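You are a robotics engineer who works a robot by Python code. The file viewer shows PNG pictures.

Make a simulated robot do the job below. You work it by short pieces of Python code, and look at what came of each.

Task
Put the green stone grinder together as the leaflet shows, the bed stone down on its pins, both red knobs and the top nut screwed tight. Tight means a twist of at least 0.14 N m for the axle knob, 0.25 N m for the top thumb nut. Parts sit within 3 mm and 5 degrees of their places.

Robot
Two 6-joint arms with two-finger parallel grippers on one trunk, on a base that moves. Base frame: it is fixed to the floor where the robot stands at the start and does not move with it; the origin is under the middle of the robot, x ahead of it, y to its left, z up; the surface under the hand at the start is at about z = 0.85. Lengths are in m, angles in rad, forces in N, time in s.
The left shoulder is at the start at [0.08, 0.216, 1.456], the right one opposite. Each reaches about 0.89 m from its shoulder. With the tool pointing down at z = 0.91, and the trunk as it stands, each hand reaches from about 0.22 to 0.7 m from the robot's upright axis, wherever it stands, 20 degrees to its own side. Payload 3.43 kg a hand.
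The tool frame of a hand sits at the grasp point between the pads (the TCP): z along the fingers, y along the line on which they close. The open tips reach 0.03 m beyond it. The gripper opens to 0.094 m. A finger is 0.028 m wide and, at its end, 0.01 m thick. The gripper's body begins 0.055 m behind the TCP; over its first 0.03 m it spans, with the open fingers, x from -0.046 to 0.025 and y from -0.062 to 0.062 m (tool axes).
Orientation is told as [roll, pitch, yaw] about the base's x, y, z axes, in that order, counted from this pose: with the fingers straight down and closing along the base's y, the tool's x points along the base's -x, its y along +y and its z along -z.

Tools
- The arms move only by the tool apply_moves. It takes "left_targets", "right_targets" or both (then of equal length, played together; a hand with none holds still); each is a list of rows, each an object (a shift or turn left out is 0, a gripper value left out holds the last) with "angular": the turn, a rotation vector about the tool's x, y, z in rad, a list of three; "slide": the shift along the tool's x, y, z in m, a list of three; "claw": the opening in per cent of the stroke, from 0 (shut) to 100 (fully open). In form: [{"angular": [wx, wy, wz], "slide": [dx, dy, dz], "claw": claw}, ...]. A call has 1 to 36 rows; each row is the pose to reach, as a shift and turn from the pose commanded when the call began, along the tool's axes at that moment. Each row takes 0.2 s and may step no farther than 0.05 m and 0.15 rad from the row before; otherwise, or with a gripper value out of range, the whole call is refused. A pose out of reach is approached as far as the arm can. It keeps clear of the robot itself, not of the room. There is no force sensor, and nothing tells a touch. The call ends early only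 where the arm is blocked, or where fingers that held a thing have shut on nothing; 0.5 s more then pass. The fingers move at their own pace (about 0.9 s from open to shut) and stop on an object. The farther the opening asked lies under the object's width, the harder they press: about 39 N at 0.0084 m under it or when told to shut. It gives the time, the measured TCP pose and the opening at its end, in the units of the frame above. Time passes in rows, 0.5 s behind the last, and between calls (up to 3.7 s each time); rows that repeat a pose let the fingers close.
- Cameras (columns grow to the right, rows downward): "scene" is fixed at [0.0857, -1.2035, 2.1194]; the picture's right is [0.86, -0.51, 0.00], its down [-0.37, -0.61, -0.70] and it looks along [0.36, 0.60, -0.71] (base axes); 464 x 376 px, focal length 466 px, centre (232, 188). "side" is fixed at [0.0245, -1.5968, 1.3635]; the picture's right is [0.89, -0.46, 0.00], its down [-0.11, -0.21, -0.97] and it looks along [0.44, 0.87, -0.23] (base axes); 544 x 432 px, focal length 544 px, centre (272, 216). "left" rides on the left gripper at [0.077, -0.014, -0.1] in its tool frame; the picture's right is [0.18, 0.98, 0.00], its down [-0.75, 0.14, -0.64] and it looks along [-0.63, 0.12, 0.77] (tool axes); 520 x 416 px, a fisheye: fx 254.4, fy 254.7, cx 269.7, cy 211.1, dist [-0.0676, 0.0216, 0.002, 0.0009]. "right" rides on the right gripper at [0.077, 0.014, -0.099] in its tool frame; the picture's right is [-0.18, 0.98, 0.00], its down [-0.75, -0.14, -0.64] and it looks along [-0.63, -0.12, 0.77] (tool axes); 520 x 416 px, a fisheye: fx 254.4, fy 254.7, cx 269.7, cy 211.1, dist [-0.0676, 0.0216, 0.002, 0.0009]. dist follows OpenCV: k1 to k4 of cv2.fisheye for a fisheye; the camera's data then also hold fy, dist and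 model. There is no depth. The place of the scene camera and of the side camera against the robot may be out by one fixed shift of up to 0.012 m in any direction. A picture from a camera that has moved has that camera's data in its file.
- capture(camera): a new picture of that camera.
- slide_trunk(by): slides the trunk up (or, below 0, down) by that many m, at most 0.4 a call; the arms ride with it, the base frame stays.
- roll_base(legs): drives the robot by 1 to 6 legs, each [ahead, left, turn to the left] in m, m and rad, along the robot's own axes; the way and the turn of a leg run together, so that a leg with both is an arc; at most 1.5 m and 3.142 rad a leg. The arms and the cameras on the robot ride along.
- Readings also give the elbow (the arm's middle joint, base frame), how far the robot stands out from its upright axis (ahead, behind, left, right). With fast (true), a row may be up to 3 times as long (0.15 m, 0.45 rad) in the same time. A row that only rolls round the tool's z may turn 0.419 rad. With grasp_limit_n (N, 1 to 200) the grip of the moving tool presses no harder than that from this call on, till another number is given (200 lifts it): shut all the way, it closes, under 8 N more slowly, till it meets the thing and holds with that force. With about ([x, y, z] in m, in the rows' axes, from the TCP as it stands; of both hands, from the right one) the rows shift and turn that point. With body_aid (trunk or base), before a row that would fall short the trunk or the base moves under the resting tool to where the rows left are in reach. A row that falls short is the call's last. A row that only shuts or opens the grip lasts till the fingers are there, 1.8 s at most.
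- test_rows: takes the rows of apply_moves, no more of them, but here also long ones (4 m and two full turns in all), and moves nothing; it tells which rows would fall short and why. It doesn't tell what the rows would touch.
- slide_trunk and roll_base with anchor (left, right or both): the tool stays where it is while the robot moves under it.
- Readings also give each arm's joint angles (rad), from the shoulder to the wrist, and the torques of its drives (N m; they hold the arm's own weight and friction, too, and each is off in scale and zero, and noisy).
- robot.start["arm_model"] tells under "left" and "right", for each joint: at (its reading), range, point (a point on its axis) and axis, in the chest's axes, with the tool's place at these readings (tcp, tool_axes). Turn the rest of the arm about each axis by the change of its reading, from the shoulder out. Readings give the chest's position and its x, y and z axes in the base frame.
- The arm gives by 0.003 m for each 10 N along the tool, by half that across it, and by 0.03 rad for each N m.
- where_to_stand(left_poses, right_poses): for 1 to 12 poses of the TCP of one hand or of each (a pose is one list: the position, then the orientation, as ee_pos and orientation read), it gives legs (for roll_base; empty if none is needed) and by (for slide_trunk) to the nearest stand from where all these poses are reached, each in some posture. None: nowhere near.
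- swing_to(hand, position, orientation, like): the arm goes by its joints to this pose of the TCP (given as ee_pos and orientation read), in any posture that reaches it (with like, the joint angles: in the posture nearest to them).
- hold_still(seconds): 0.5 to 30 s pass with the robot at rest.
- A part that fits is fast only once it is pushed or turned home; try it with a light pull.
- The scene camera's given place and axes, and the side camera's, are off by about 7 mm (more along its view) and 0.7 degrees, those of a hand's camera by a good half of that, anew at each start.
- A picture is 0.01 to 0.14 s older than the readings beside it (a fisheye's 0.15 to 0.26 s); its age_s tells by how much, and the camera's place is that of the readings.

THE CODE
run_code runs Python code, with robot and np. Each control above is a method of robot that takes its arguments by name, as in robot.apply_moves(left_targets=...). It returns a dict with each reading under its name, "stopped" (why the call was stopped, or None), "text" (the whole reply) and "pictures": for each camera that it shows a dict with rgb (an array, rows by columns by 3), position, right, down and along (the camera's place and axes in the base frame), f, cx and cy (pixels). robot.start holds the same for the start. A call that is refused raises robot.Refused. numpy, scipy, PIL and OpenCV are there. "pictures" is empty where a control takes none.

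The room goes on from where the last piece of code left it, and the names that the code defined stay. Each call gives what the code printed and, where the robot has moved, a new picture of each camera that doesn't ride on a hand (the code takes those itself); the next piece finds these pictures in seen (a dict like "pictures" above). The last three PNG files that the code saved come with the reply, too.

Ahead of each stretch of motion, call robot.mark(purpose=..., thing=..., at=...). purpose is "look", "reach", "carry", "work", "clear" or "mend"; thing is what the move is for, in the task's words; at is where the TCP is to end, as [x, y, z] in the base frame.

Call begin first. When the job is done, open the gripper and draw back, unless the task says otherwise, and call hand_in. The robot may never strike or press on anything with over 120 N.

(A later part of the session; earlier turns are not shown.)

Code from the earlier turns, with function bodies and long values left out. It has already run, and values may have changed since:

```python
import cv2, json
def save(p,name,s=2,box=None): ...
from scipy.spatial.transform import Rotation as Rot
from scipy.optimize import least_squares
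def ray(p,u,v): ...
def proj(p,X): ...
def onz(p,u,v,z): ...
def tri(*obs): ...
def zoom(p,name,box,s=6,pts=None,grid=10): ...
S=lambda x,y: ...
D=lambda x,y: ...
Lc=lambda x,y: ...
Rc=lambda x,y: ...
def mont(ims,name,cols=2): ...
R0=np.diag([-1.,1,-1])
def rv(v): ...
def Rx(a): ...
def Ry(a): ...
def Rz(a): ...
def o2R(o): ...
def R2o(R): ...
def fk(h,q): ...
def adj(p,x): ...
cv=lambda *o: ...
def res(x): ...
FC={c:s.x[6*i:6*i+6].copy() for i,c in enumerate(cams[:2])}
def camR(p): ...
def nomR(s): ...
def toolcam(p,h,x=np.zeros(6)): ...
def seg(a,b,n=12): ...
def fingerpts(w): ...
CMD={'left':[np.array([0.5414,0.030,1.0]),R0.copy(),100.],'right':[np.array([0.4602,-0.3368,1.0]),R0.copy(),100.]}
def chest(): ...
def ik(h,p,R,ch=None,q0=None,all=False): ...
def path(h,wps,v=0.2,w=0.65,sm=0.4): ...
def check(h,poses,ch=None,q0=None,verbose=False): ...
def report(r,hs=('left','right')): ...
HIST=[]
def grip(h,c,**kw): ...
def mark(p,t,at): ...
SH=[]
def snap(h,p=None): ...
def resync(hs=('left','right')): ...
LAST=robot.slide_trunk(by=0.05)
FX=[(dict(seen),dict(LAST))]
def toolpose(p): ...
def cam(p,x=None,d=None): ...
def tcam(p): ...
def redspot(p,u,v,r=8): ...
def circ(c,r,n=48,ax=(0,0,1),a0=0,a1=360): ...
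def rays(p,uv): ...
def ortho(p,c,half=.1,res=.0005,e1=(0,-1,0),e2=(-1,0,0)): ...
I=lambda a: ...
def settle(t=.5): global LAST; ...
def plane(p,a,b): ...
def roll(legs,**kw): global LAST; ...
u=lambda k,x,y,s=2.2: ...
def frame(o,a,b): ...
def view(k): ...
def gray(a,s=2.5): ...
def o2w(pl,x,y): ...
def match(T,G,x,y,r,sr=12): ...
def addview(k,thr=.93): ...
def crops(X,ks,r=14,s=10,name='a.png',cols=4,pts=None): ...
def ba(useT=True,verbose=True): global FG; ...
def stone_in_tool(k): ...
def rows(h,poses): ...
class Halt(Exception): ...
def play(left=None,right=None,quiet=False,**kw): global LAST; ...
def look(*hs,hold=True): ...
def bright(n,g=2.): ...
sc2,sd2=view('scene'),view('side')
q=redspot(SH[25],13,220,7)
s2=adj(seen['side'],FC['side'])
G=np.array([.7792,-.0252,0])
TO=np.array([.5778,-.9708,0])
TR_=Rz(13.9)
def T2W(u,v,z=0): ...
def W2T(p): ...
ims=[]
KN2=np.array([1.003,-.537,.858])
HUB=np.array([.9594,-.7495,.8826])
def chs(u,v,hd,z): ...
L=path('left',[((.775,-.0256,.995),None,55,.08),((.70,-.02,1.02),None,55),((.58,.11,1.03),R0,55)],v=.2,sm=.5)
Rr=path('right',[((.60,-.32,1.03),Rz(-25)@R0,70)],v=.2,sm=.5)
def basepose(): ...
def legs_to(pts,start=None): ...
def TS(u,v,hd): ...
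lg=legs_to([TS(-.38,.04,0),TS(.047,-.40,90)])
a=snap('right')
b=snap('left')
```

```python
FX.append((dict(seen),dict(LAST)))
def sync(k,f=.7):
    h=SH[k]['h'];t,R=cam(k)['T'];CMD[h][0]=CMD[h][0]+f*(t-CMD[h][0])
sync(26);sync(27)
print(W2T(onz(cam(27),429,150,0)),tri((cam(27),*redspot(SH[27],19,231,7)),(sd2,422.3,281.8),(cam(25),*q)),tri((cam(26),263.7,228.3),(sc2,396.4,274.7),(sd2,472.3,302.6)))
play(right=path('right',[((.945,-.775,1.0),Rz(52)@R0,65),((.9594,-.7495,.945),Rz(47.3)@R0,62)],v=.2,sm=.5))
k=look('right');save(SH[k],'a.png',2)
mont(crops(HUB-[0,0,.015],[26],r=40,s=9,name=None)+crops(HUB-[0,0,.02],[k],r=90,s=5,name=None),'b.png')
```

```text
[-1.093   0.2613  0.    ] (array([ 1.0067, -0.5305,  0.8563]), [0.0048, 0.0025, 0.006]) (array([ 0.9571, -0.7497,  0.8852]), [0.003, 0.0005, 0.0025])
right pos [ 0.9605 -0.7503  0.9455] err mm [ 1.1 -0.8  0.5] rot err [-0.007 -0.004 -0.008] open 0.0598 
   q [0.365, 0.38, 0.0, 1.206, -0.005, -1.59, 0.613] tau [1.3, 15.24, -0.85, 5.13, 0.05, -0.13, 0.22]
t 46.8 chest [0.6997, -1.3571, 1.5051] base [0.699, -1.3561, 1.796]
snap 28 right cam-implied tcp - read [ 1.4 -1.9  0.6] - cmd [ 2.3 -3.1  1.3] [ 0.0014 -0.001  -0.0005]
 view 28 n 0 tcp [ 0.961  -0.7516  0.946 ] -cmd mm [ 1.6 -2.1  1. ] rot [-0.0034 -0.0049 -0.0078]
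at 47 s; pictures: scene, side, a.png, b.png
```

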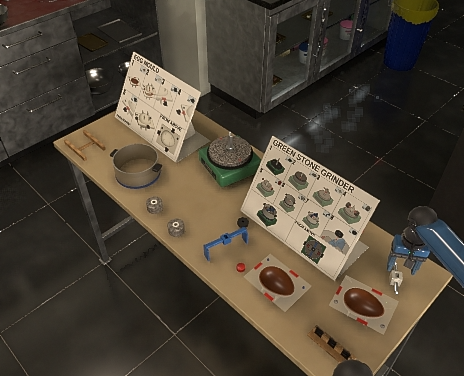

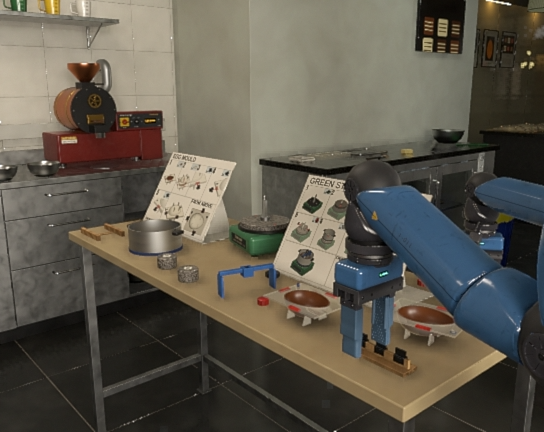

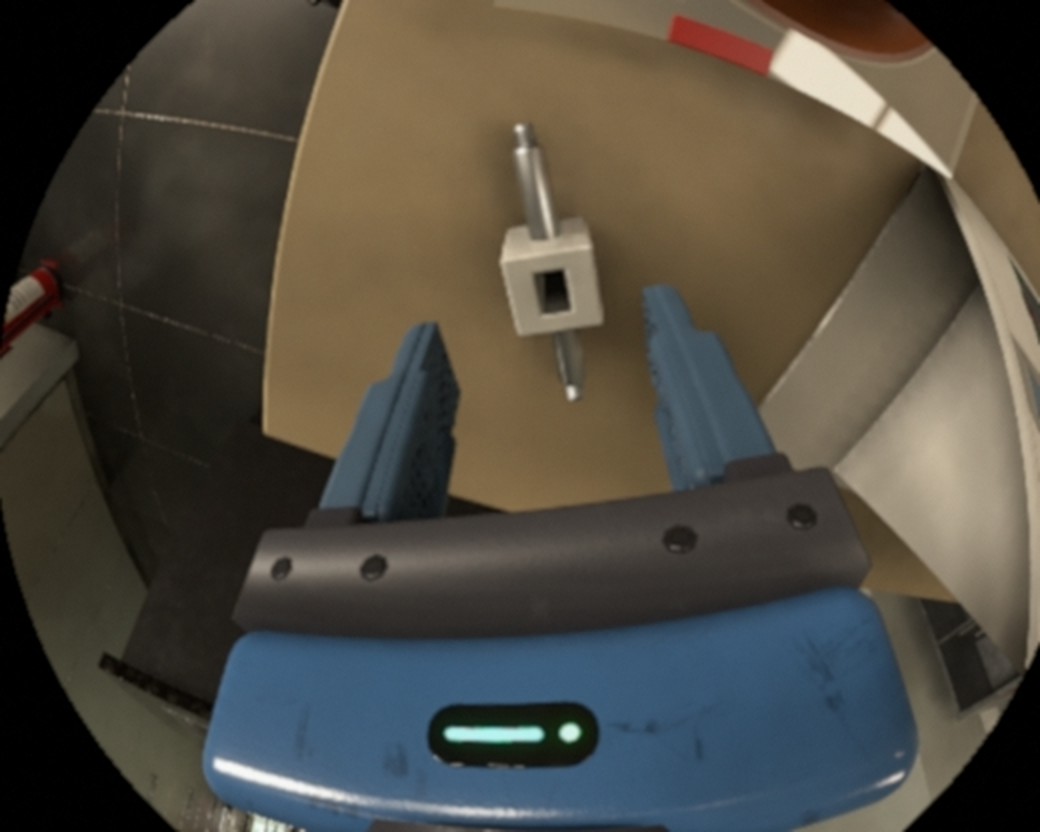

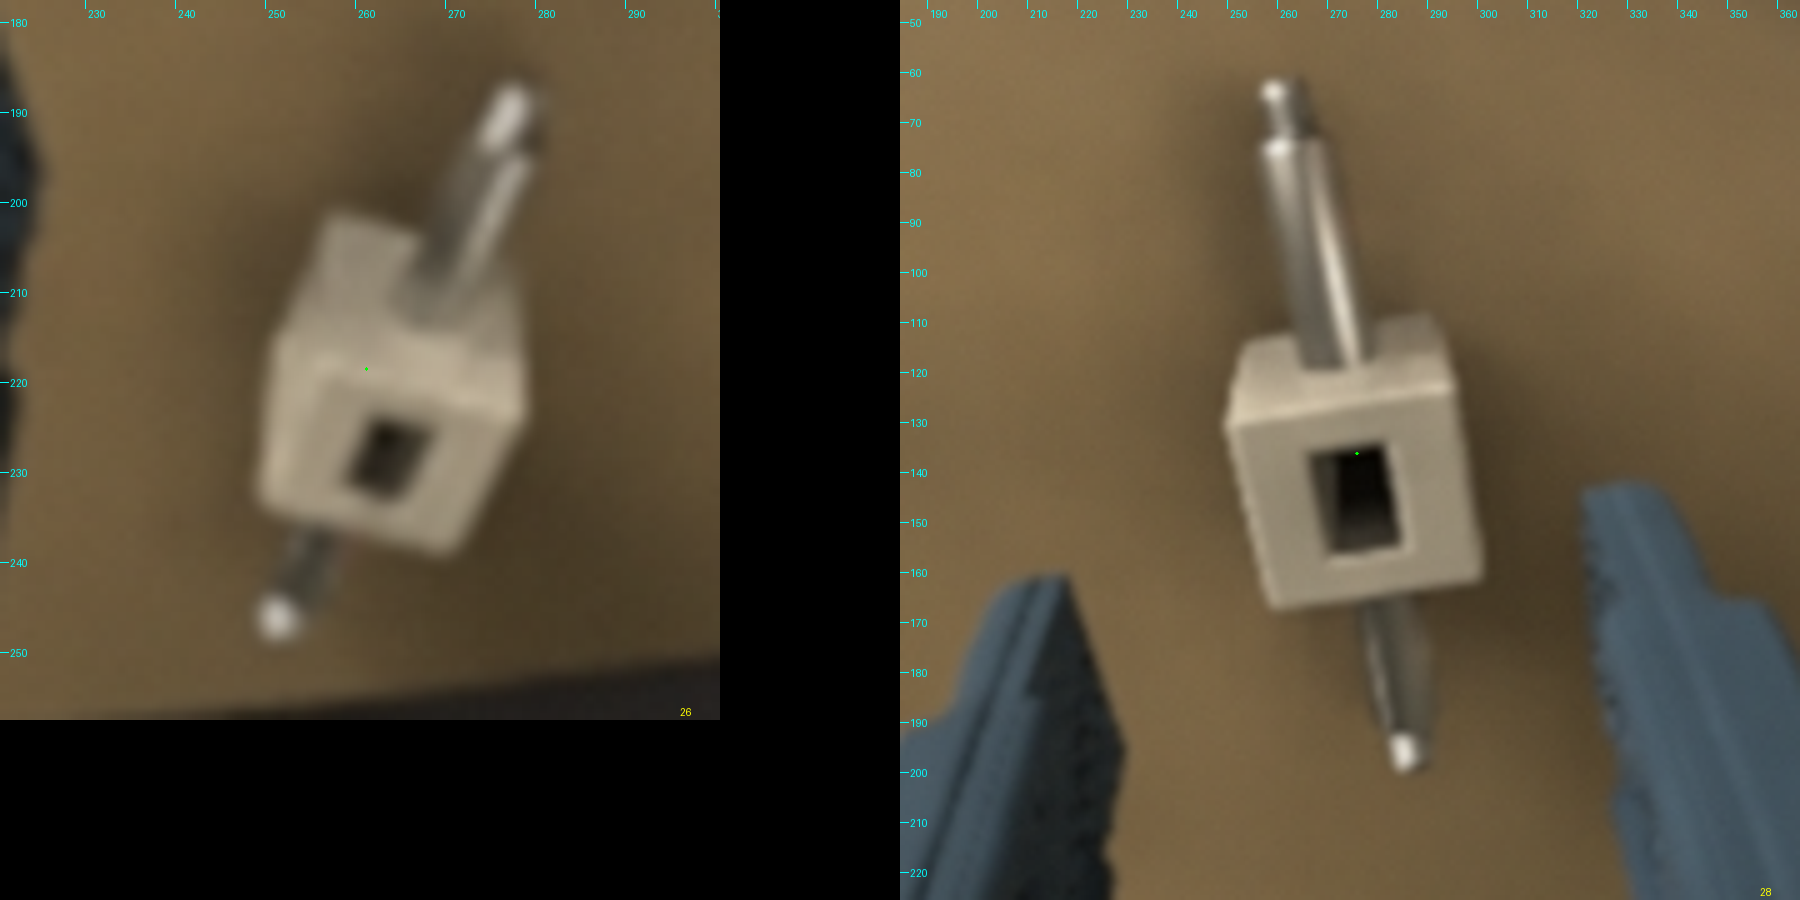

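```python
c=cam(28)
ob=[((-1,-1,0),(253,113.5)),((-1,1,0),(290.5,108)),((-1,-1,1),(249.3,130.5)),((-1,1,1),(295.3,123)),((1,1,1),(301.3,161.5)),((1,-1,1),(258.7,167.7))]
def f(x):
    R=Rz(x[2]);o=np.array([x[0],x[1],.85])
    return np.r_[np.ravel([proj(c,o+R@(np.array(s)*x[3:6]))-uv for s,uv in ob]),proj(c,o+R@[-x[6],0,x[7]])-(261,61.5),proj(c,o+R@[x[6],0,x[7]+.003])-(286.3,199.7),proj(c,o+R@[-x[8],0,x[7]+.002])-(262.8,73.5),proj(c,o+R@[-x[3],0,x[7]+.005])-(272,119.3)]
s=least_squares(f,[.96,-.75,47,.017,.016,.034,.06,.017,.05]);print(s.x,s.fun);hb=s.x
print([Rz(-hb[2])@(onz(c,*q,.85+hb[5])-[hb[0],hb[1],0]) for q in((266,136),(281.7,133.8),(285,154.7),(270.3,157))])
print(onz(c,256.5,75,.867)-onz(c,269.5,73.5,.867),onz(c,256.7,63,.867)-onz(c,265.5,62,.867))
```

```text
[ 0.9573 -0.7515 46.6294  0.0154  0.0157  0.0371  0.06    0.0187  0.051 ] [ 0.0313  0.1853  0.7739 -0.3787  0.0754 -0.3121 -0.2198  0.0153 -0.7272  0.2439 -0.3728  0.1528 -0.252  -0.1379  0.5075 -0.3655  0.2737 -0.0563
  0.0738  0.5711]
[array([-0.009 , -0.0054,  0.8871]), array([-0.0088,  0.0055,  0.8871]), array([0.0079, 0.0053, 0.8871]), array([ 0.008 , -0.0054,  0.8871])]
[ 0.0063 -0.0067  0.    ] [ 0.0042 -0.0045  0.    ]
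at 47 s; pictures: none, as the robot has not moved
```

```python
def sync(k,f=1.,fr=0.):
    h=SH[k]['h'];t,R=cam(k)['T'];CMD[h][0]=CMD[h][0]+f*(t-CMD[h][0]);CMD[h][1]=rv(fr*Rot.from_matrix(R@CMD[h][1].T).as_rotvec())@CMD[h][1]
sync(28,.8,.6)
play(right=path('right',[((.9575,-.7515,.925),Rz(46.6)@R0,58),((.9573,-.7515,.888),None,52)],v=.08,sm=.4))
grip('right',0)
mark('carry','hub with the two axles',(.779,-.025,.995))
play(right=path('right',[((.9573,-.7515,.95),None,0,.1),((.94,-.80,1.01),Rz(35)@R0,0),((.88,-.88,1.03),Rz(13)@R0,0)],v=.2,sm=.5))
k=look('right');save(SH[k],'a.png',2)
zoom(SH[k],'b.png',(215,45,335,245),5)
```

```text
right pos [ 0.9547 -0.7454  0.9152] err mm [-2.6  6.1 27.2] rot err [ 0.044  0.044 -0.002] open 0.0471 
   q [0.379, 0.408, 0.0, 1.045, 0.054, -1.422, 0.599] tau [-0.26, -9.24, -0.78, -10.59, -1.31, 0.24, 0.06]
t 49.4 chest [0.6972, -1.3676, 1.506] base [0.699, -1.3561, 1.796]
right pos [ 0.9563 -0.7502  0.8866] err mm [-1.   1.3 -1.4] rot err [-0.002  0.001 -0.002] open 0.0 
   q [0.358, 0.421, 0.0, 0.953, 0.002, -1.375, 0.628] tau [1.18, 16.14, -0.54, 4.48, 0.09, -0.17, 0.15]
t 50.9 chest [0.6978, -1.3572, 1.5055] base [0.6991, -1.3559, 1.796]
right pos [ 0.8772 -0.8773  1.0277] err mm [-2.8  2.7 -2.3] rot err [ 0.    -0.001 -0.003] open 0.0 
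   q [0.185, 0.028, 0.0, 1.939, -0.002, -1.965, 1.384] tau [1.71, 9.33, -1.11, 4.56, 0.16, -0.28, 0.08]
t 53.5 chest [0.6985, -1.3577, 1.5048] base [0.699, -1.3561, 1.796]
snap 29 right cam-implied tcp - read [ 0.4 -0.6  0.9] - cmd [-2.2  2.2 -1.6] [-0.001  -0.0009  0.0017]
 view 29 n 0 tcp [ 0.8776 -0.8775  1.0279] -cmd mm [-2.4  2.5 -2.1] rot [-0.0005 -0.0005 -0.    ]
at 54 s; pictures: scene, side, a.png, b.png
```

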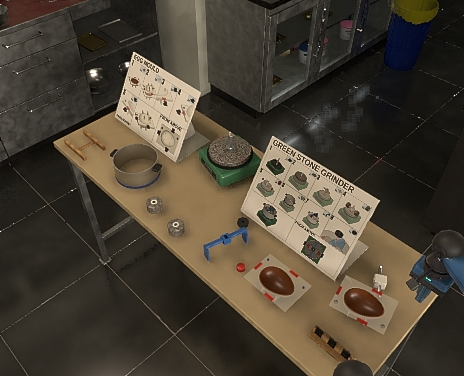

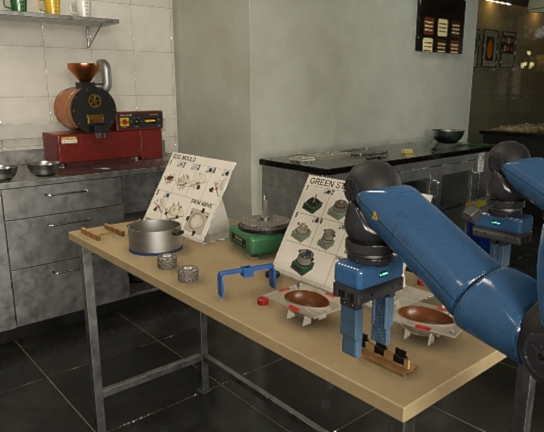

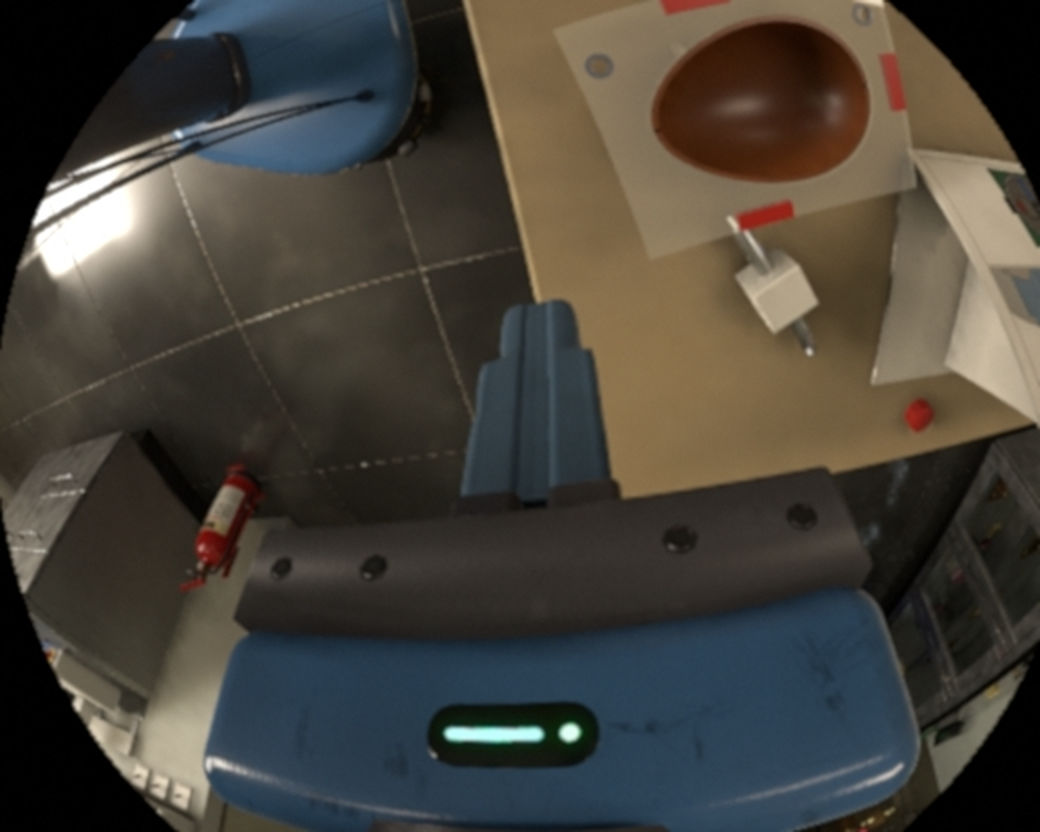

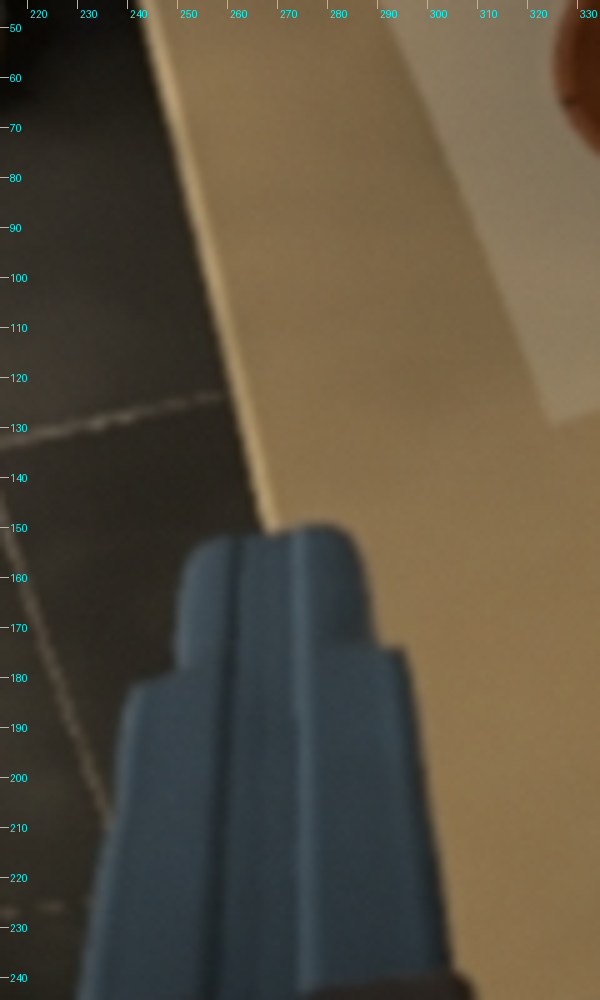

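```python
FX.append((dict(seen),dict(LAST)))
def fx(n,s=None): return adj((s or seen)[n],FC[n])
mont([zoom(fx('scene',FX[-2][0]),None,(325,250,415,345),8),zoom(fx('scene'),None,(325,250,415,345),8)],'a.png')
zoom(SH[29],'b.png',(320,70,480,220),7)
a=snap('left');zoom(a,'c.png',(0,120,130,260),7)
```

```text
snap 30 left cam-implied tcp - read [0.3 0.5 0.4] - cmd [-1.4 -0.   1.2] [-0.0002 -0.0018 -0.0018]
at 54 s; pictures: a.png, b.png, c.png
```

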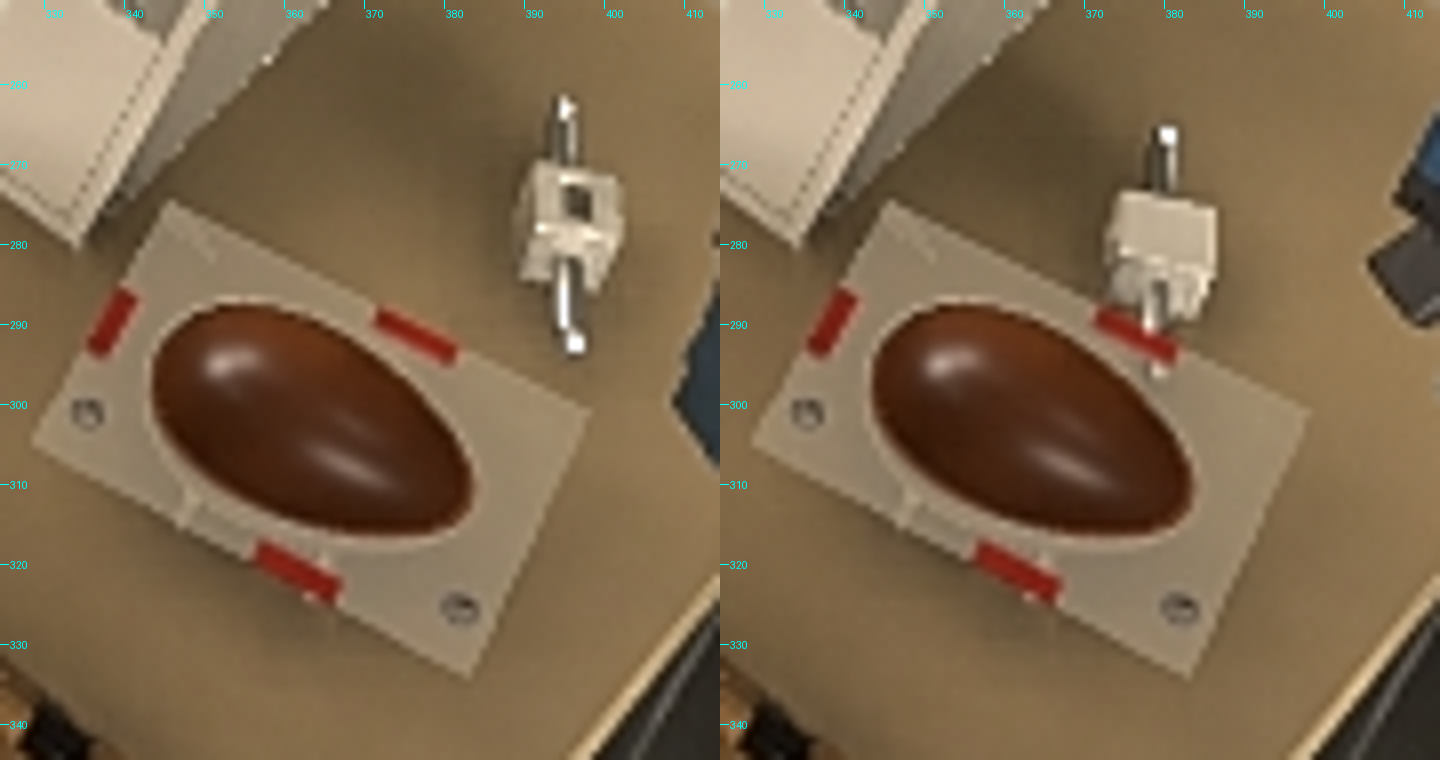

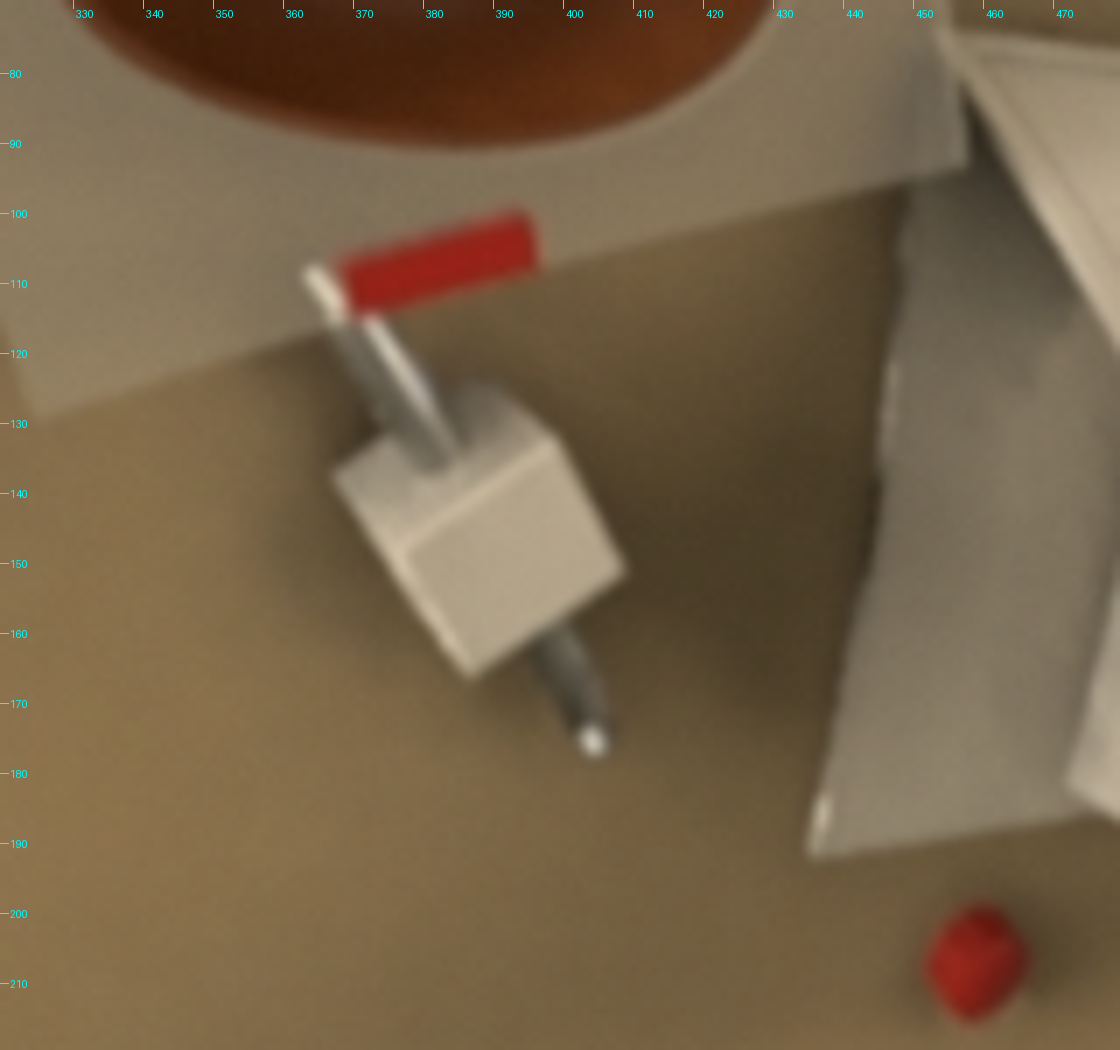

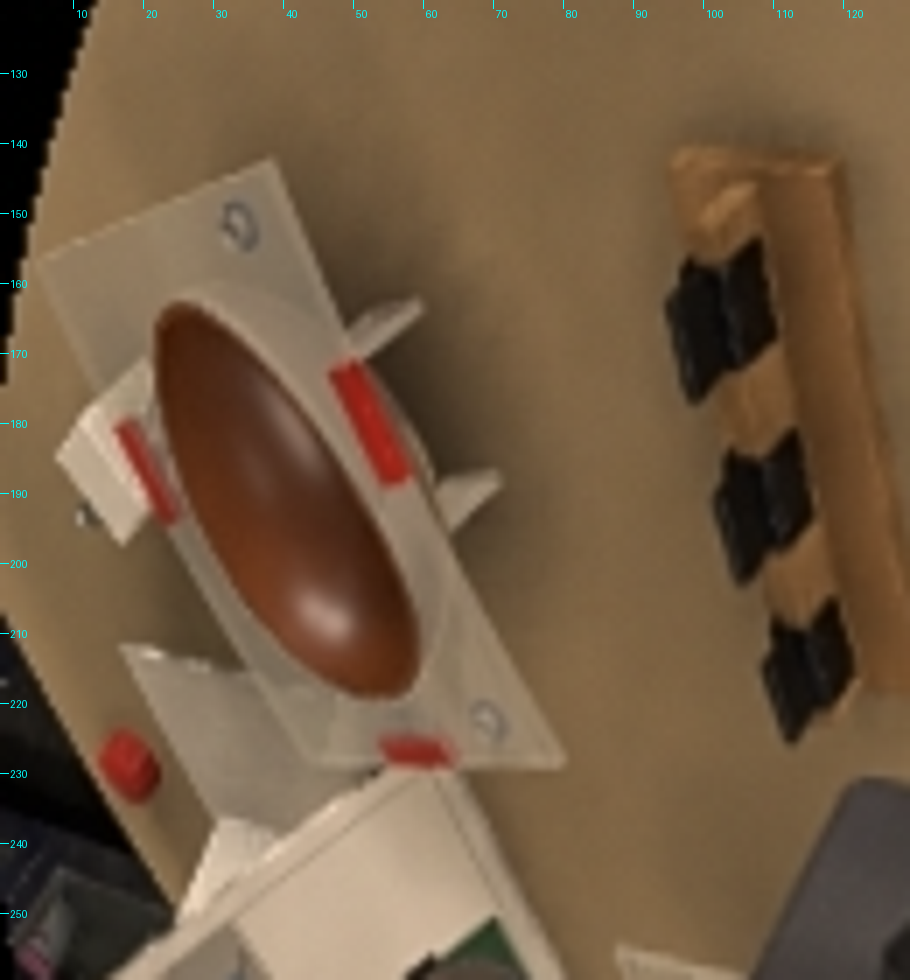

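```python
def wrench(h,r,r0,at=None):
    q=r[h+'_joint angles'];t,R,pts,axs=fk(h,q);cp=np.array(r['chest position']);cR=np.array(r['chest axes']).T
    at=t if at is None else cR.T@(np.array(at)-cp)
    idx=[0,1,3,4,5,6];J=np.array([np.r_[np.cross(axs[i],at-pts[i]),axs[i]] for i in idx])
    d=(np.array(r[h+'_joint torques'])-np.array(r0[h+'_joint torques']))[idx]
    w=np.linalg.solve(J,-d);return cR@w[:3],cR@w[3:]
rb,ra=HIST[-3][0],HIST[-2][0]
F,M=wrench('right',rb,ra,np.array(rb['right_ee_pos'])-[0,0,.03]);print(F,M,'arm',np.cross(F,M)/(F@F))
print(rb['text'])
c=cam(29)
ob=[((-1,-1,0),(367,137.3)),((-1,-1,1),(376,149)),((-1,1,1),(399.3,132.5)),((1,1,1),(409,151)),((1,-1,1),(386.7,166.7))]
s2=fx('scene');ob2=[((1,1,1),(374.3,273)),((1,-1,1),(386.8,275.3))]
def f(x):
    R=Rz(x[2]);o=np.array([x[0],x[1],.85])
    return np.r_[np.ravel([proj(c,o+R@(np.array(s)*x[3:6]))-uv for s,uv in ob]),proj(c,o+R@[-.06,0,x[5]/2])-(365,107),proj(c,o+R@[.06,0,x[5]/2+.003])-(405.3,177.5)]
s=least_squares(f,[.93,-.72,47,.0155,.0185,.031]);print(s.x,s.fun);hb=s.x
print('plate',tri((c,324.7,129.7),(s2,398.3,300.8)),tri((c,457.7,93),(s2,345.6,274.5)),tri((cam(30),38.3,142.3),(s2,383.2,334.3)))
print('leafbase',onz(c,435,192,.852),onz(c,455,74,.852),onz(c,471.7,181,.852))
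print('knob2',tri((c,*redspot(c,459,207,10)),(cam(30),*redspot(SH[30],18,229,7)),(sd2,422.3,281.8)))
print([r[0]['clock'] for r in HIST[-5:]])
```

```text
[ 3.5763  4.4566 48.5283] [-1.7561  1.7415  0.075 ] arm [-0.0353 -0.0358  0.0059]
clock: 49.4
left_ee_pos: [0.4655, -1.0113, 1.0334]
left_orientation: [-0.003, -0.005, 1.793]
left_opening: 0.0517
left_joint angles: [-0.215, -0.056, 0.0, 2.04, 0.0, -1.984, 0.213]
left_joint torques: [0.11, 9.07, -0.58, 9.24, -0.27, -0.23, -0.21]
left_elbow: [0.4699, -1.31, 1.141]
right_ee_pos: [0.9547, -0.7454, 0.9152]
right_orientation: [0.062, -0.002, 0.811]
right_opening: 0.0471
right_joint angles: [0.379, 0.408, 0.0, 1.045, 0.054, -1.422, 0.599]
right_joint torques: [-0.26, -9.24, -0.78, -10.59, -1.31, 0.24, 0.06]
right_elbow: [0.9159, -1.0543, 1.1884]
right joints allow a turn about the tool's z of: [2.269, -3.491]
trunk travel left (down, up): [-0.837, 0.003]
robot x, y, heading: [0.699, -1.3561, 1.796]
stands out: [0.59, 0.379, 0.352, 0.444]
chest position: [0.6972, -1.3676, 1.506]
chest axes: [[-0.2221, 0.975, 0.0061], [-0.975, -0.2221, -0.0035], [-0.0021, -0.0068, 1.0]]
[ 0.9068 -0.7321 44.0942  0.0153  0.018   0.0315] [ 0.1564  0.3208 -0.2782 -0.2669  0.1678  0.2319 -0.053   0.5413 -0.2693 -0.0642 -0.1789 -0.5055  0.5818 -0.1567]
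plate (array([ 0.8856, -0.8251,  0.8997]), [0.0002, 0.0002]) (array([ 0.8119, -0.6751,  0.9006]), [0.0002, 0.0002]) (array([ 0.7746, -0.8788,  0.8937]), [0.0014, 0.0014])
leafbase [ 0.98   -0.6077  0.852 ] [ 0.7905 -0.6442  0.852 ] [ 0.9487 -0.5281  0.852 ]
knob2 (array([ 1.0059, -0.5323,  0.8544]), [0.0, 0.0004, 0.0004])
[34.7, 46.8, 49.4, 50.9, 53.5]
at 54 s; pictures: none, as the robot has not moved
```

```python
def mv(h,wps,tol=.004,quiet=False,kw={},**k):
    Q=path(h,wps,**k);m=check(h,Q)
    if m[1]>.75: raise Halt('joint jump %s'%(m,))
    r=play(**{h:Q},quiet=quiet,**kw)
    if np.linalg.norm(np.array(r[h+'_ee_pos'])-CMD[h][0])>tol: report(r,[h]);raise Halt('position error')
    return r
def close(h,w,tol=.004,**kw):
    r=grip(h,0,**kw)
    if abs(r[h+'_opening']-w)>tol: raise Halt('unexpected width')
    return r
sync(29,.8)
Hc=np.array([.9068,-.7321,.8657]);Rh=Rz(-45.9)@Ry(45)@R0
mark('mend','hub with the two axles',Hc-Rh[:,2]*.037)
W=[((.93,-.83,1.0),Rz(-20)@Ry(22)@R0,45),(Hc-Rh[:,2]*.072,Rh,62)]
Q=path('right',W,sm=.5);print(check('right',Q),len(Q))
mv('right',W,sm=.5)
k=look('right');save(SH[k],'a.png',2)
def boxpts(c,R,hs,n=6):
    E=[]
    for ax in range(3):
        for a in(-1,1):
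            for b in(-1,1):
                s0=np.insert(np.array([a,b],float),ax,-1);s1=np.insert(np.array([a,b],float),ax,1);E.append(seg(s0*hs,s1*hs,n))
    return np.array(c)+np.vstack(E)@R.T
crops(Hc,[k],r=100,s=5,name='b.png',cols=1,pts=np.vstack([boxpts(Hc,Rz(44.1),np.array([.0155,.018,.0155])),Hc+seg((-.06,0,0),(.06,0,0),3)@Rz(44.1).T]))
```

```text
(np.float64(0.042), np.float64(0.13), array([ 0.6241,  0.1282,  0.    ,  1.2775,  0.7846, -1.1719,  1.7408])) 13
right pos [ 0.9423 -0.7696  0.9172] err mm [ 0.1 -0.9  0.6] rot err [-0.002  0.002 -0.004] open 0.0591 
   q [0.627, 0.122, 0.0, 1.283, 0.784, -1.171, 1.745] tau [0.61, 11.14, -0.7, 5.61, 0.83, 0.01, 0.15]
t 57.1 chest [0.6985, -1.3577, 1.5048] base [0.699, -1.3561, 1.796]
snap 31 right cam-implied tcp - read [ 2.3  0.4 -1.5] - cmd [ 2.3 -0.7 -0.9] [-0.0013 -0.0035 -0.0018]
 view 31 n 0 tcp [ 0.9434 -0.7695  0.9165] -cmd mm [ 1.1 -0.8 -0.2] rot [-0.0029  0.     -0.005 ]
at 58 s; pictures: scene, side, a.png, b.png
```

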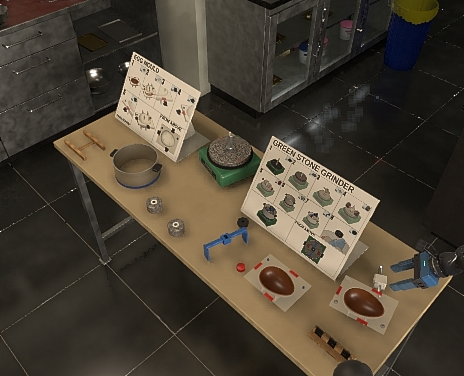

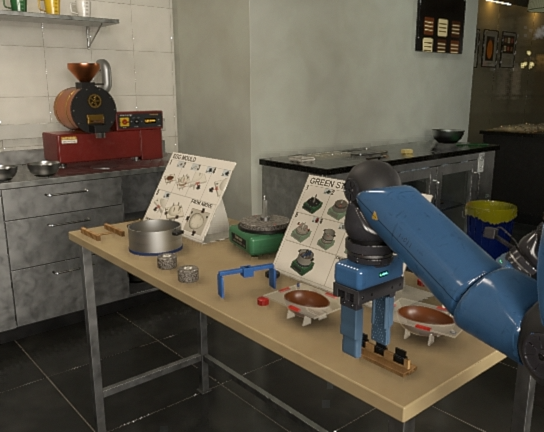

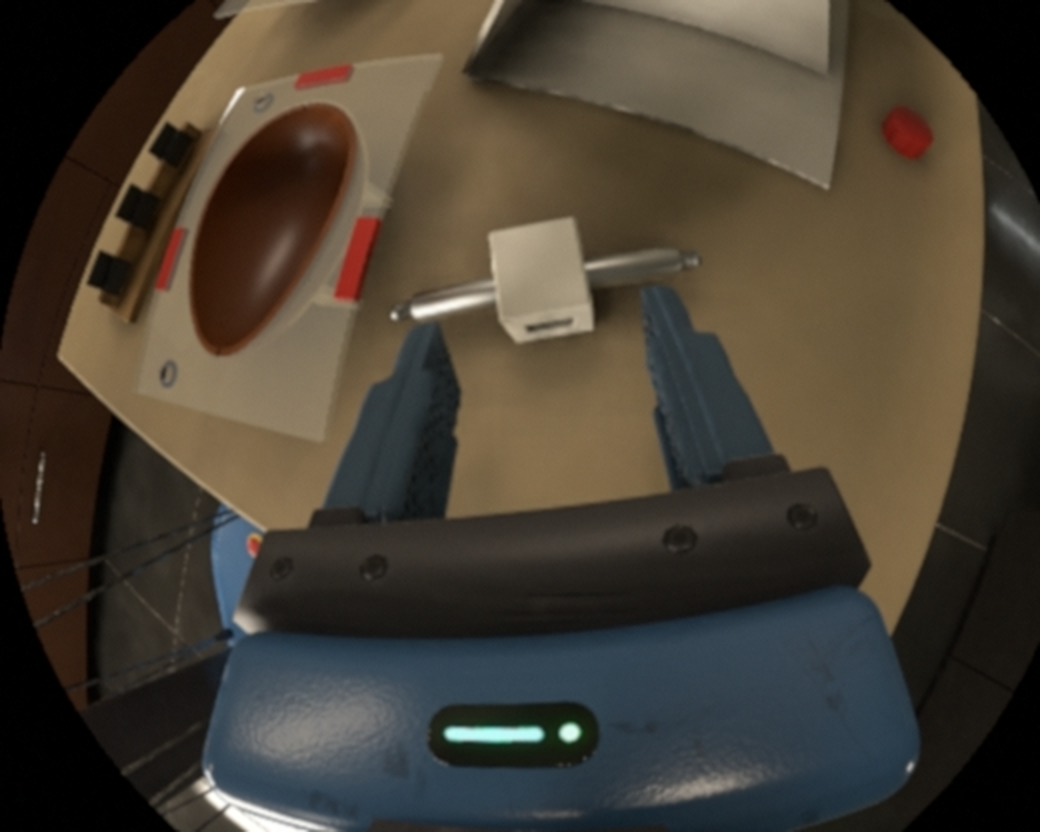

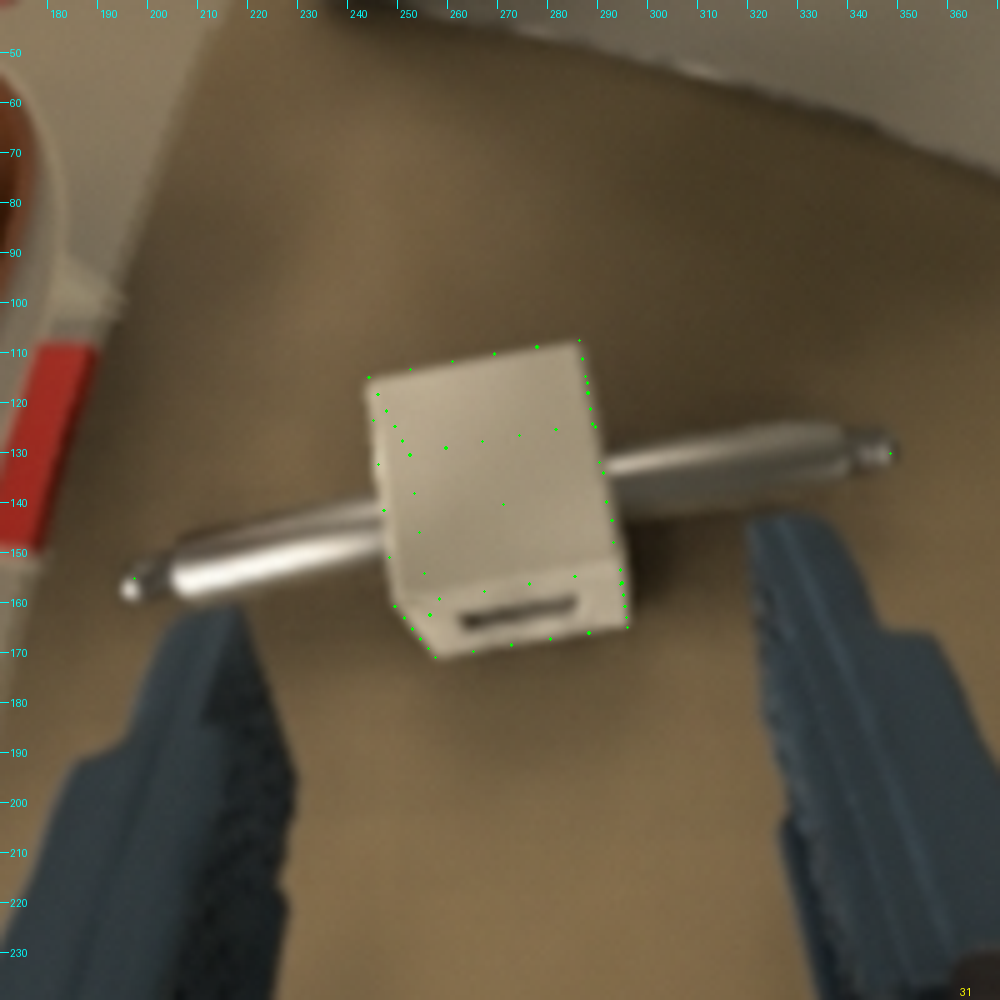

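```python
sync(31,.6,.5)
mv('right',[(Hc-Rh[:,2]*.0375,Rh,54)],v=.05,sm=.4,tol=.003)
k=look('right',hold=False)
def hubpts(c,R): return np.vstack([boxpts(c,R,np.array([.0155,.0155,.018])),c+seg((0,-.062,0),(0,.062,0),3)@R.T])
Rhub=Rz(-45.9)@Ry(90)
crops(Hc,[k],r=110,s=5,name='b.png',cols=1,pts=hubpts(Hc,Rhub))
```

```text
right pos [ 0.9241 -0.7512  0.8921] err mm [-1.2 -0.1 -0.1] rot err [-0.003  0.001  0.002] open 0.0522 
   q [0.567, 0.188, 0.0, 1.117, 0.813, -1.066, 1.702] tau [0.91, 12.19, -0.74, 5.19, 0.78, -0.08, 0.22]
t 59.2 chest [0.6986, -1.3575, 1.5048] base [0.699, -1.3561, 1.796]
snap 32 right cam-implied tcp - read [2.8 1.2 1.5] - cmd [1.7 1.1 1.3] [ 0.0008 -0.0013  0.0004]
 view 32 n 0 tcp [ 0.9255 -0.7506  0.8928] -cmd mm [0.3 0.5 0.6] rot [-0.0026  0.0004  0.0021]
at 59 s; pictures: scene, side, b.png
```

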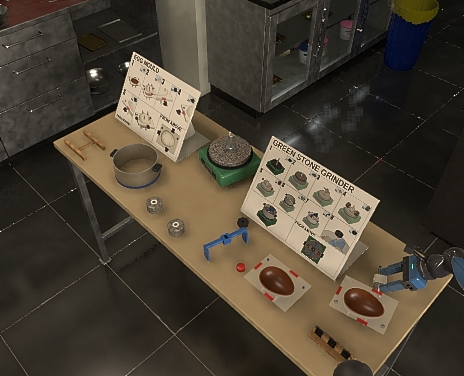

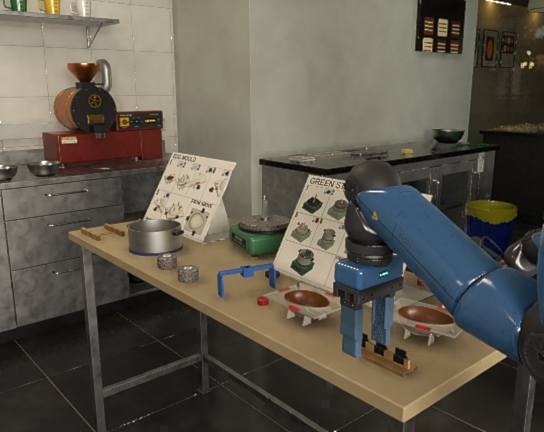

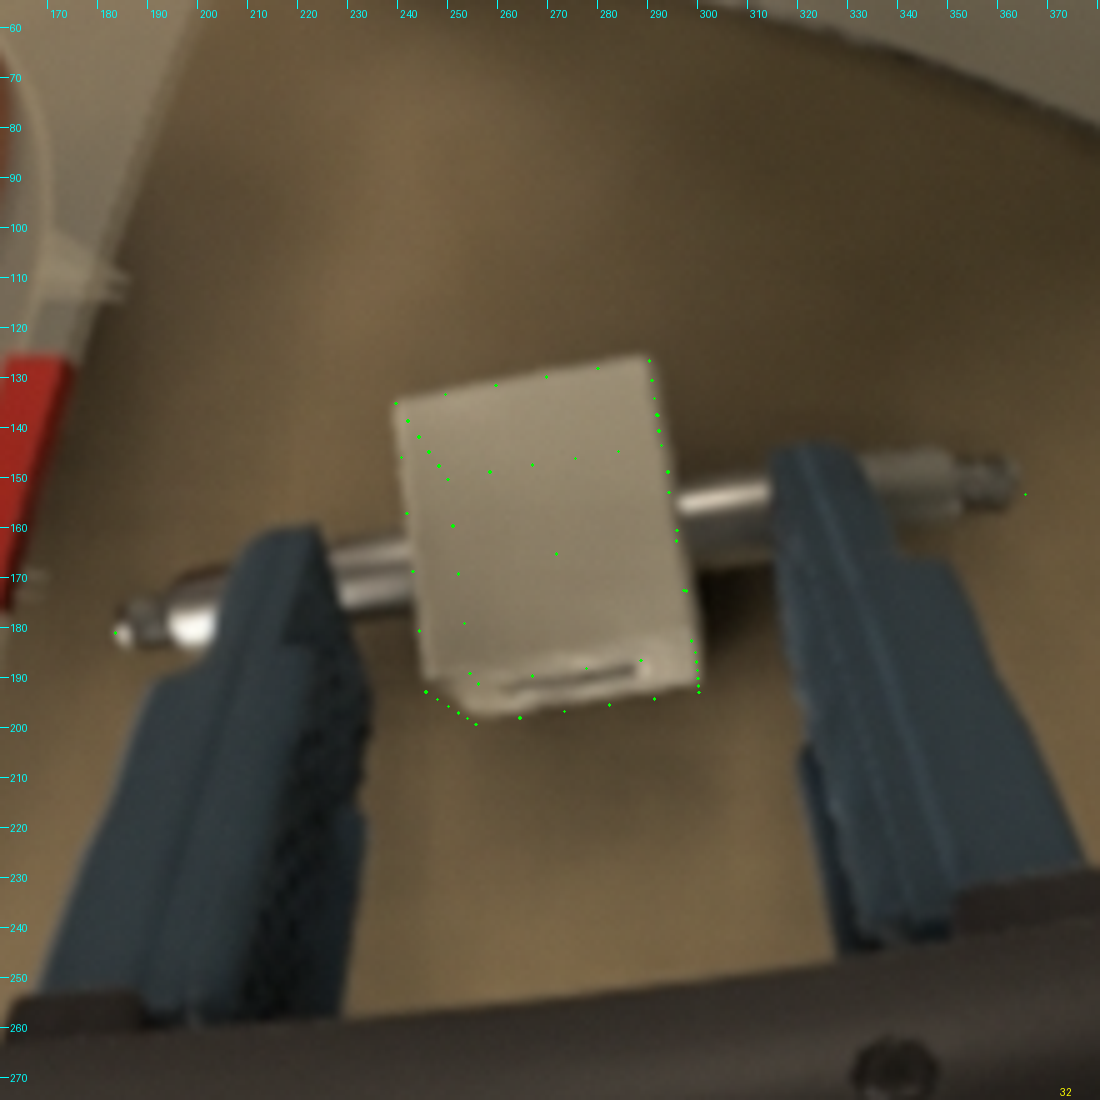

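```python
close('right',.031)
k=look('right',hold=False);KH=k
t,R=cam(k)['T'];HIT=(R.T@(Hc-t),R.T@Rhub);print(HIT)
mark('carry','hub with the two axles',(.753,-.025,1.0))
def B2W(x,y,z): 
    b=basepose();return np.array([b[0],b[1],0])+rv([0,0,b[2]])@np.array([x,y,z])
hd=np.degrees(basepose()[2])
p=CMD['right'][0]
W=[(p+[.012,.008,.012],None,0,.05),(p+[.025,.0,.075],None,0,.12),(B2W(.45,-.25,1.06),Rz(hd)@Ry(-45)@R0,0)]
Q=path('right',W,sm=.5);print(check('right',Q),len(Q))
print(np.array([np.r_[q[0]+q[1]@HIT[0],min((q[0]+q[1]@(HIT[0]+[0,s*.062,0]))[2] for s in(-1,1)),(q[0]+q[1]@[.09,.014,-.1])] for q in Q]))
```

```text
right pos [ 0.9243 -0.751   0.8922] err mm [-1.   0.1 -0. ] rot err [-0.002  0.     0.003] open 0.0312 
   q [0.567, 0.188, 0.0, 1.117, 0.812, -1.066, 1.703] tau [1.42, 11.68, -0.63, 5.12, 0.63, -0.03, 0.19]
t 60.1 chest [0.6983, -1.358, 1.5048] base [0.699, -1.3561, 1.796]
snap 33 right cam-implied tcp - read [ 2.3 -0.3  1.4] - cmd [ 1.4 -0.1  1.4] [-0.0002 -0.0011  0.0015]
 view 33 n 0 tcp [ 0.9255 -0.7511  0.8929] -cmd mm [0.2 0.  0.7] rot [-0.0021 -0.0005  0.0033]
(array([-0.0003, -0.    ,  0.0381]), array([[-0.7058, -0.0015, -0.7084],
       [ 0.0011,  1.    , -0.0033],
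       [ 0.7084, -0.0031, -0.7058]]))
(np.float64(0.341), np.float64(0.1), array([ 0.1561, -0.3348,  0.    ,  2.1924,  0.1252, -1.0816, -0.1701])) 29
[[ 0.908  -0.7311  0.8664  0.8664  0.9416 -0.7456  1.0279]
 [ 0.9116 -0.7287  0.8701  0.8701  0.9452 -0.7432  1.0316]
 [ 0.917  -0.7266  0.8799  0.8799  0.9506 -0.7411  1.0414]
 [ 0.9223 -0.7267  0.8962  0.8962  0.9559 -0.7412  1.0577]
 [ 0.9268 -0.7293  0.9174  0.9172  0.9601 -0.7439  1.0789]
 [ 0.9285 -0.733   0.9339  0.9319  0.958  -0.749   1.096 ]
 [ 0.9269 -0.7377  0.9434  0.9377  0.9484 -0.757   1.1064]
 [ 0.9228 -0.743   0.9474  0.9368  0.9334 -0.7679  1.1108]
 [ 0.9186 -0.7483  0.9511  0.9356  0.9185 -0.7799  1.1137]
 [ 0.9144 -0.7534  0.9548  0.9349  0.9045 -0.7925  1.1155]
 [ 0.9103 -0.7586  0.9586  0.9347  0.8914 -0.8059  1.1162]
 [ 0.9062 -0.7636  0.9625  0.9351  0.8793 -0.8197  1.116 ]
 [ 0.9022 -0.7685  0.9664  0.9361  0.8685 -0.8339  1.1148]
 [ 0.8981 -0.7733  0.9705  0.9378  0.8589 -0.8482  1.1129]
 [ 0.8941 -0.7781  0.9746  0.9403  0.8507 -0.8627  1.1102]
 [ 0.89   -0.7827  0.9787  0.9435  0.8439 -0.877   1.1068]
 [ 0.8859 -0.7873  0.983   0.9476  0.8386 -0.8911  1.103 ]
 [ 0.8818 -0.7918  0.9874  0.9524  0.8347 -0.9049  1.0989]
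 [ 0.8775 -0.7963  0.9918  0.958   0.8322 -0.9181  1.0945]
 [ 0.8733 -0.8007  0.9963  0.9643  0.8311 -0.9306  1.09  ]
 [ 0.8689 -0.805   1.0009  0.9714  0.8314 -0.9424  1.0855]
 [ 0.8645 -0.8094  1.0056  0.9792  0.8328 -0.9532  1.0813]
 [ 0.8599 -0.8137  1.0103  0.9875  0.8355 -0.9631  1.0774]
 [ 0.8553 -0.818   1.0151  0.9965  0.8391 -0.972   1.0739]
 [ 0.8505 -0.8223  1.02    1.0059  0.8437 -0.9797  1.071 ]
 [ 0.8456 -0.8266  1.0248  1.0157  0.8489 -0.9862  1.0689]
 [ 0.841  -0.8307  1.0294  1.0251  0.8543 -0.9912  1.0676]
 [ 0.8381 -0.8332  1.0322  1.0311  0.8579 -0.9939  1.0672]
 [ 0.837  -0.8341  1.0333  1.0333  0.8592 -0.9947  1.0671]]
at 60 s; pictures: scene, side
```

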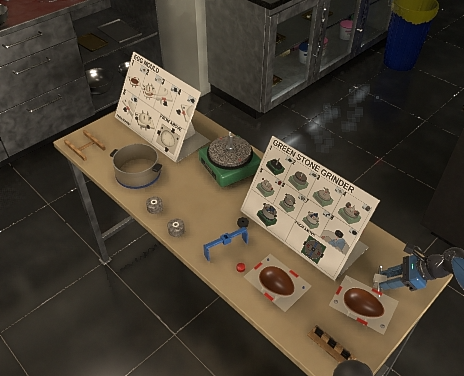

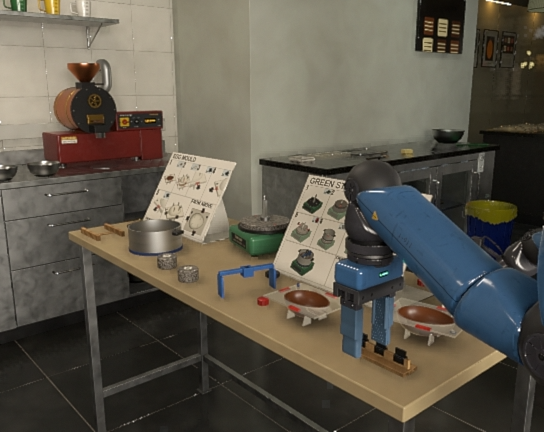

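```python
mv('right',W,sm=.5)
k=look('right');save(SH[k],'a.png',2)
t,R=cam(k)['T'];crops(t+R@HIT[0],[k],r=110,s=4,name='b.png',cols=1,pts=hubpts(t+R@HIT[0],R@HIT[1]))
print([W2T(onz(cam(26),x,y,0)) for x,y in((80,154),(143,210),(233,89))],[W2T(onz(cam(29),x,y,0)) for x,y in((75,215),(100,252),(140,260))])
print('knob2',tri((cam(29),*redspot(SH[29],459,207,10)),(cam(31),*redspot(SH[31],454,66,16)),(cam(30),*redspot(SH[30],18,229,7)),(sd2,422.3,281.8)))
print('edge',[W2T(onz(cam(31),x,y,.85)) for x,y in((489,60),(492,130),(470,255))])
KN2=np.array([1.0055,-.5325,.857]);Rk=Rz(186)@Ry(-86)@R0
print(ik('left',KN2-Rk[:,2]*.024+[0,0,.01],Rk,chs(.95,-.02,90,1.505),np.array([0,.1,0,.7,-1.5,-1.5,2])))
```

```text
right pos [ 0.8433 -0.8605  1.0599] err mm [ 0.3  0.1 -0.1] rot err [-0.001  0.006  0.003] open 0.0312 
   q [0.159, -0.34, 0.0, 2.194, 0.134, -1.077, -0.175] tau [1.6, 4.84, -0.93, 6.23, 0.3, 0.83, 0.18]
t 66.3 chest [0.6985, -1.3576, 1.5048] base [0.699, -1.3561, 1.796]
snap 34 right cam-implied tcp - read [ 1.1 -1.7 -1.2] - cmd [ 1.5 -1.3 -1.4] [ 0.0013 -0.      0.0022]
 view 34 n 4 tcp [ 0.8439 -0.8612  1.0591] -cmd mm [ 0.9 -0.5 -0.9] rot [0.0009 0.0052 0.0023]
[array([ 1.5167, -0.3801,  0.    ]), array([1.4966, 0.2034, 0.    ]), array([0.5489, 0.0309, 0.    ])] [array([ 0.913 , -1.6668,  0.    ]), array([ 1.3408, -1.701 ,  0.    ]), array([ 1.4761, -1.2955,  0.    ])]
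knob2 (array([ 1.0053, -0.5329,  0.8547]), [0.0002, 0.0002, 0.0005, 0.0004])
edge [array([0.581 , 0.3873, 0.85  ]), array([0.582, 0.273, 0.85 ]), array([0.5811, 0.1357, 0.85  ])]
(array([-0.0532,  0.0284,  0.    ,  0.7033, -1.587 , -1.4623,  2.4078]), np.float64(0.09989698636007183))
at 67 s; pictures: scene, side, a.png, b.png
```

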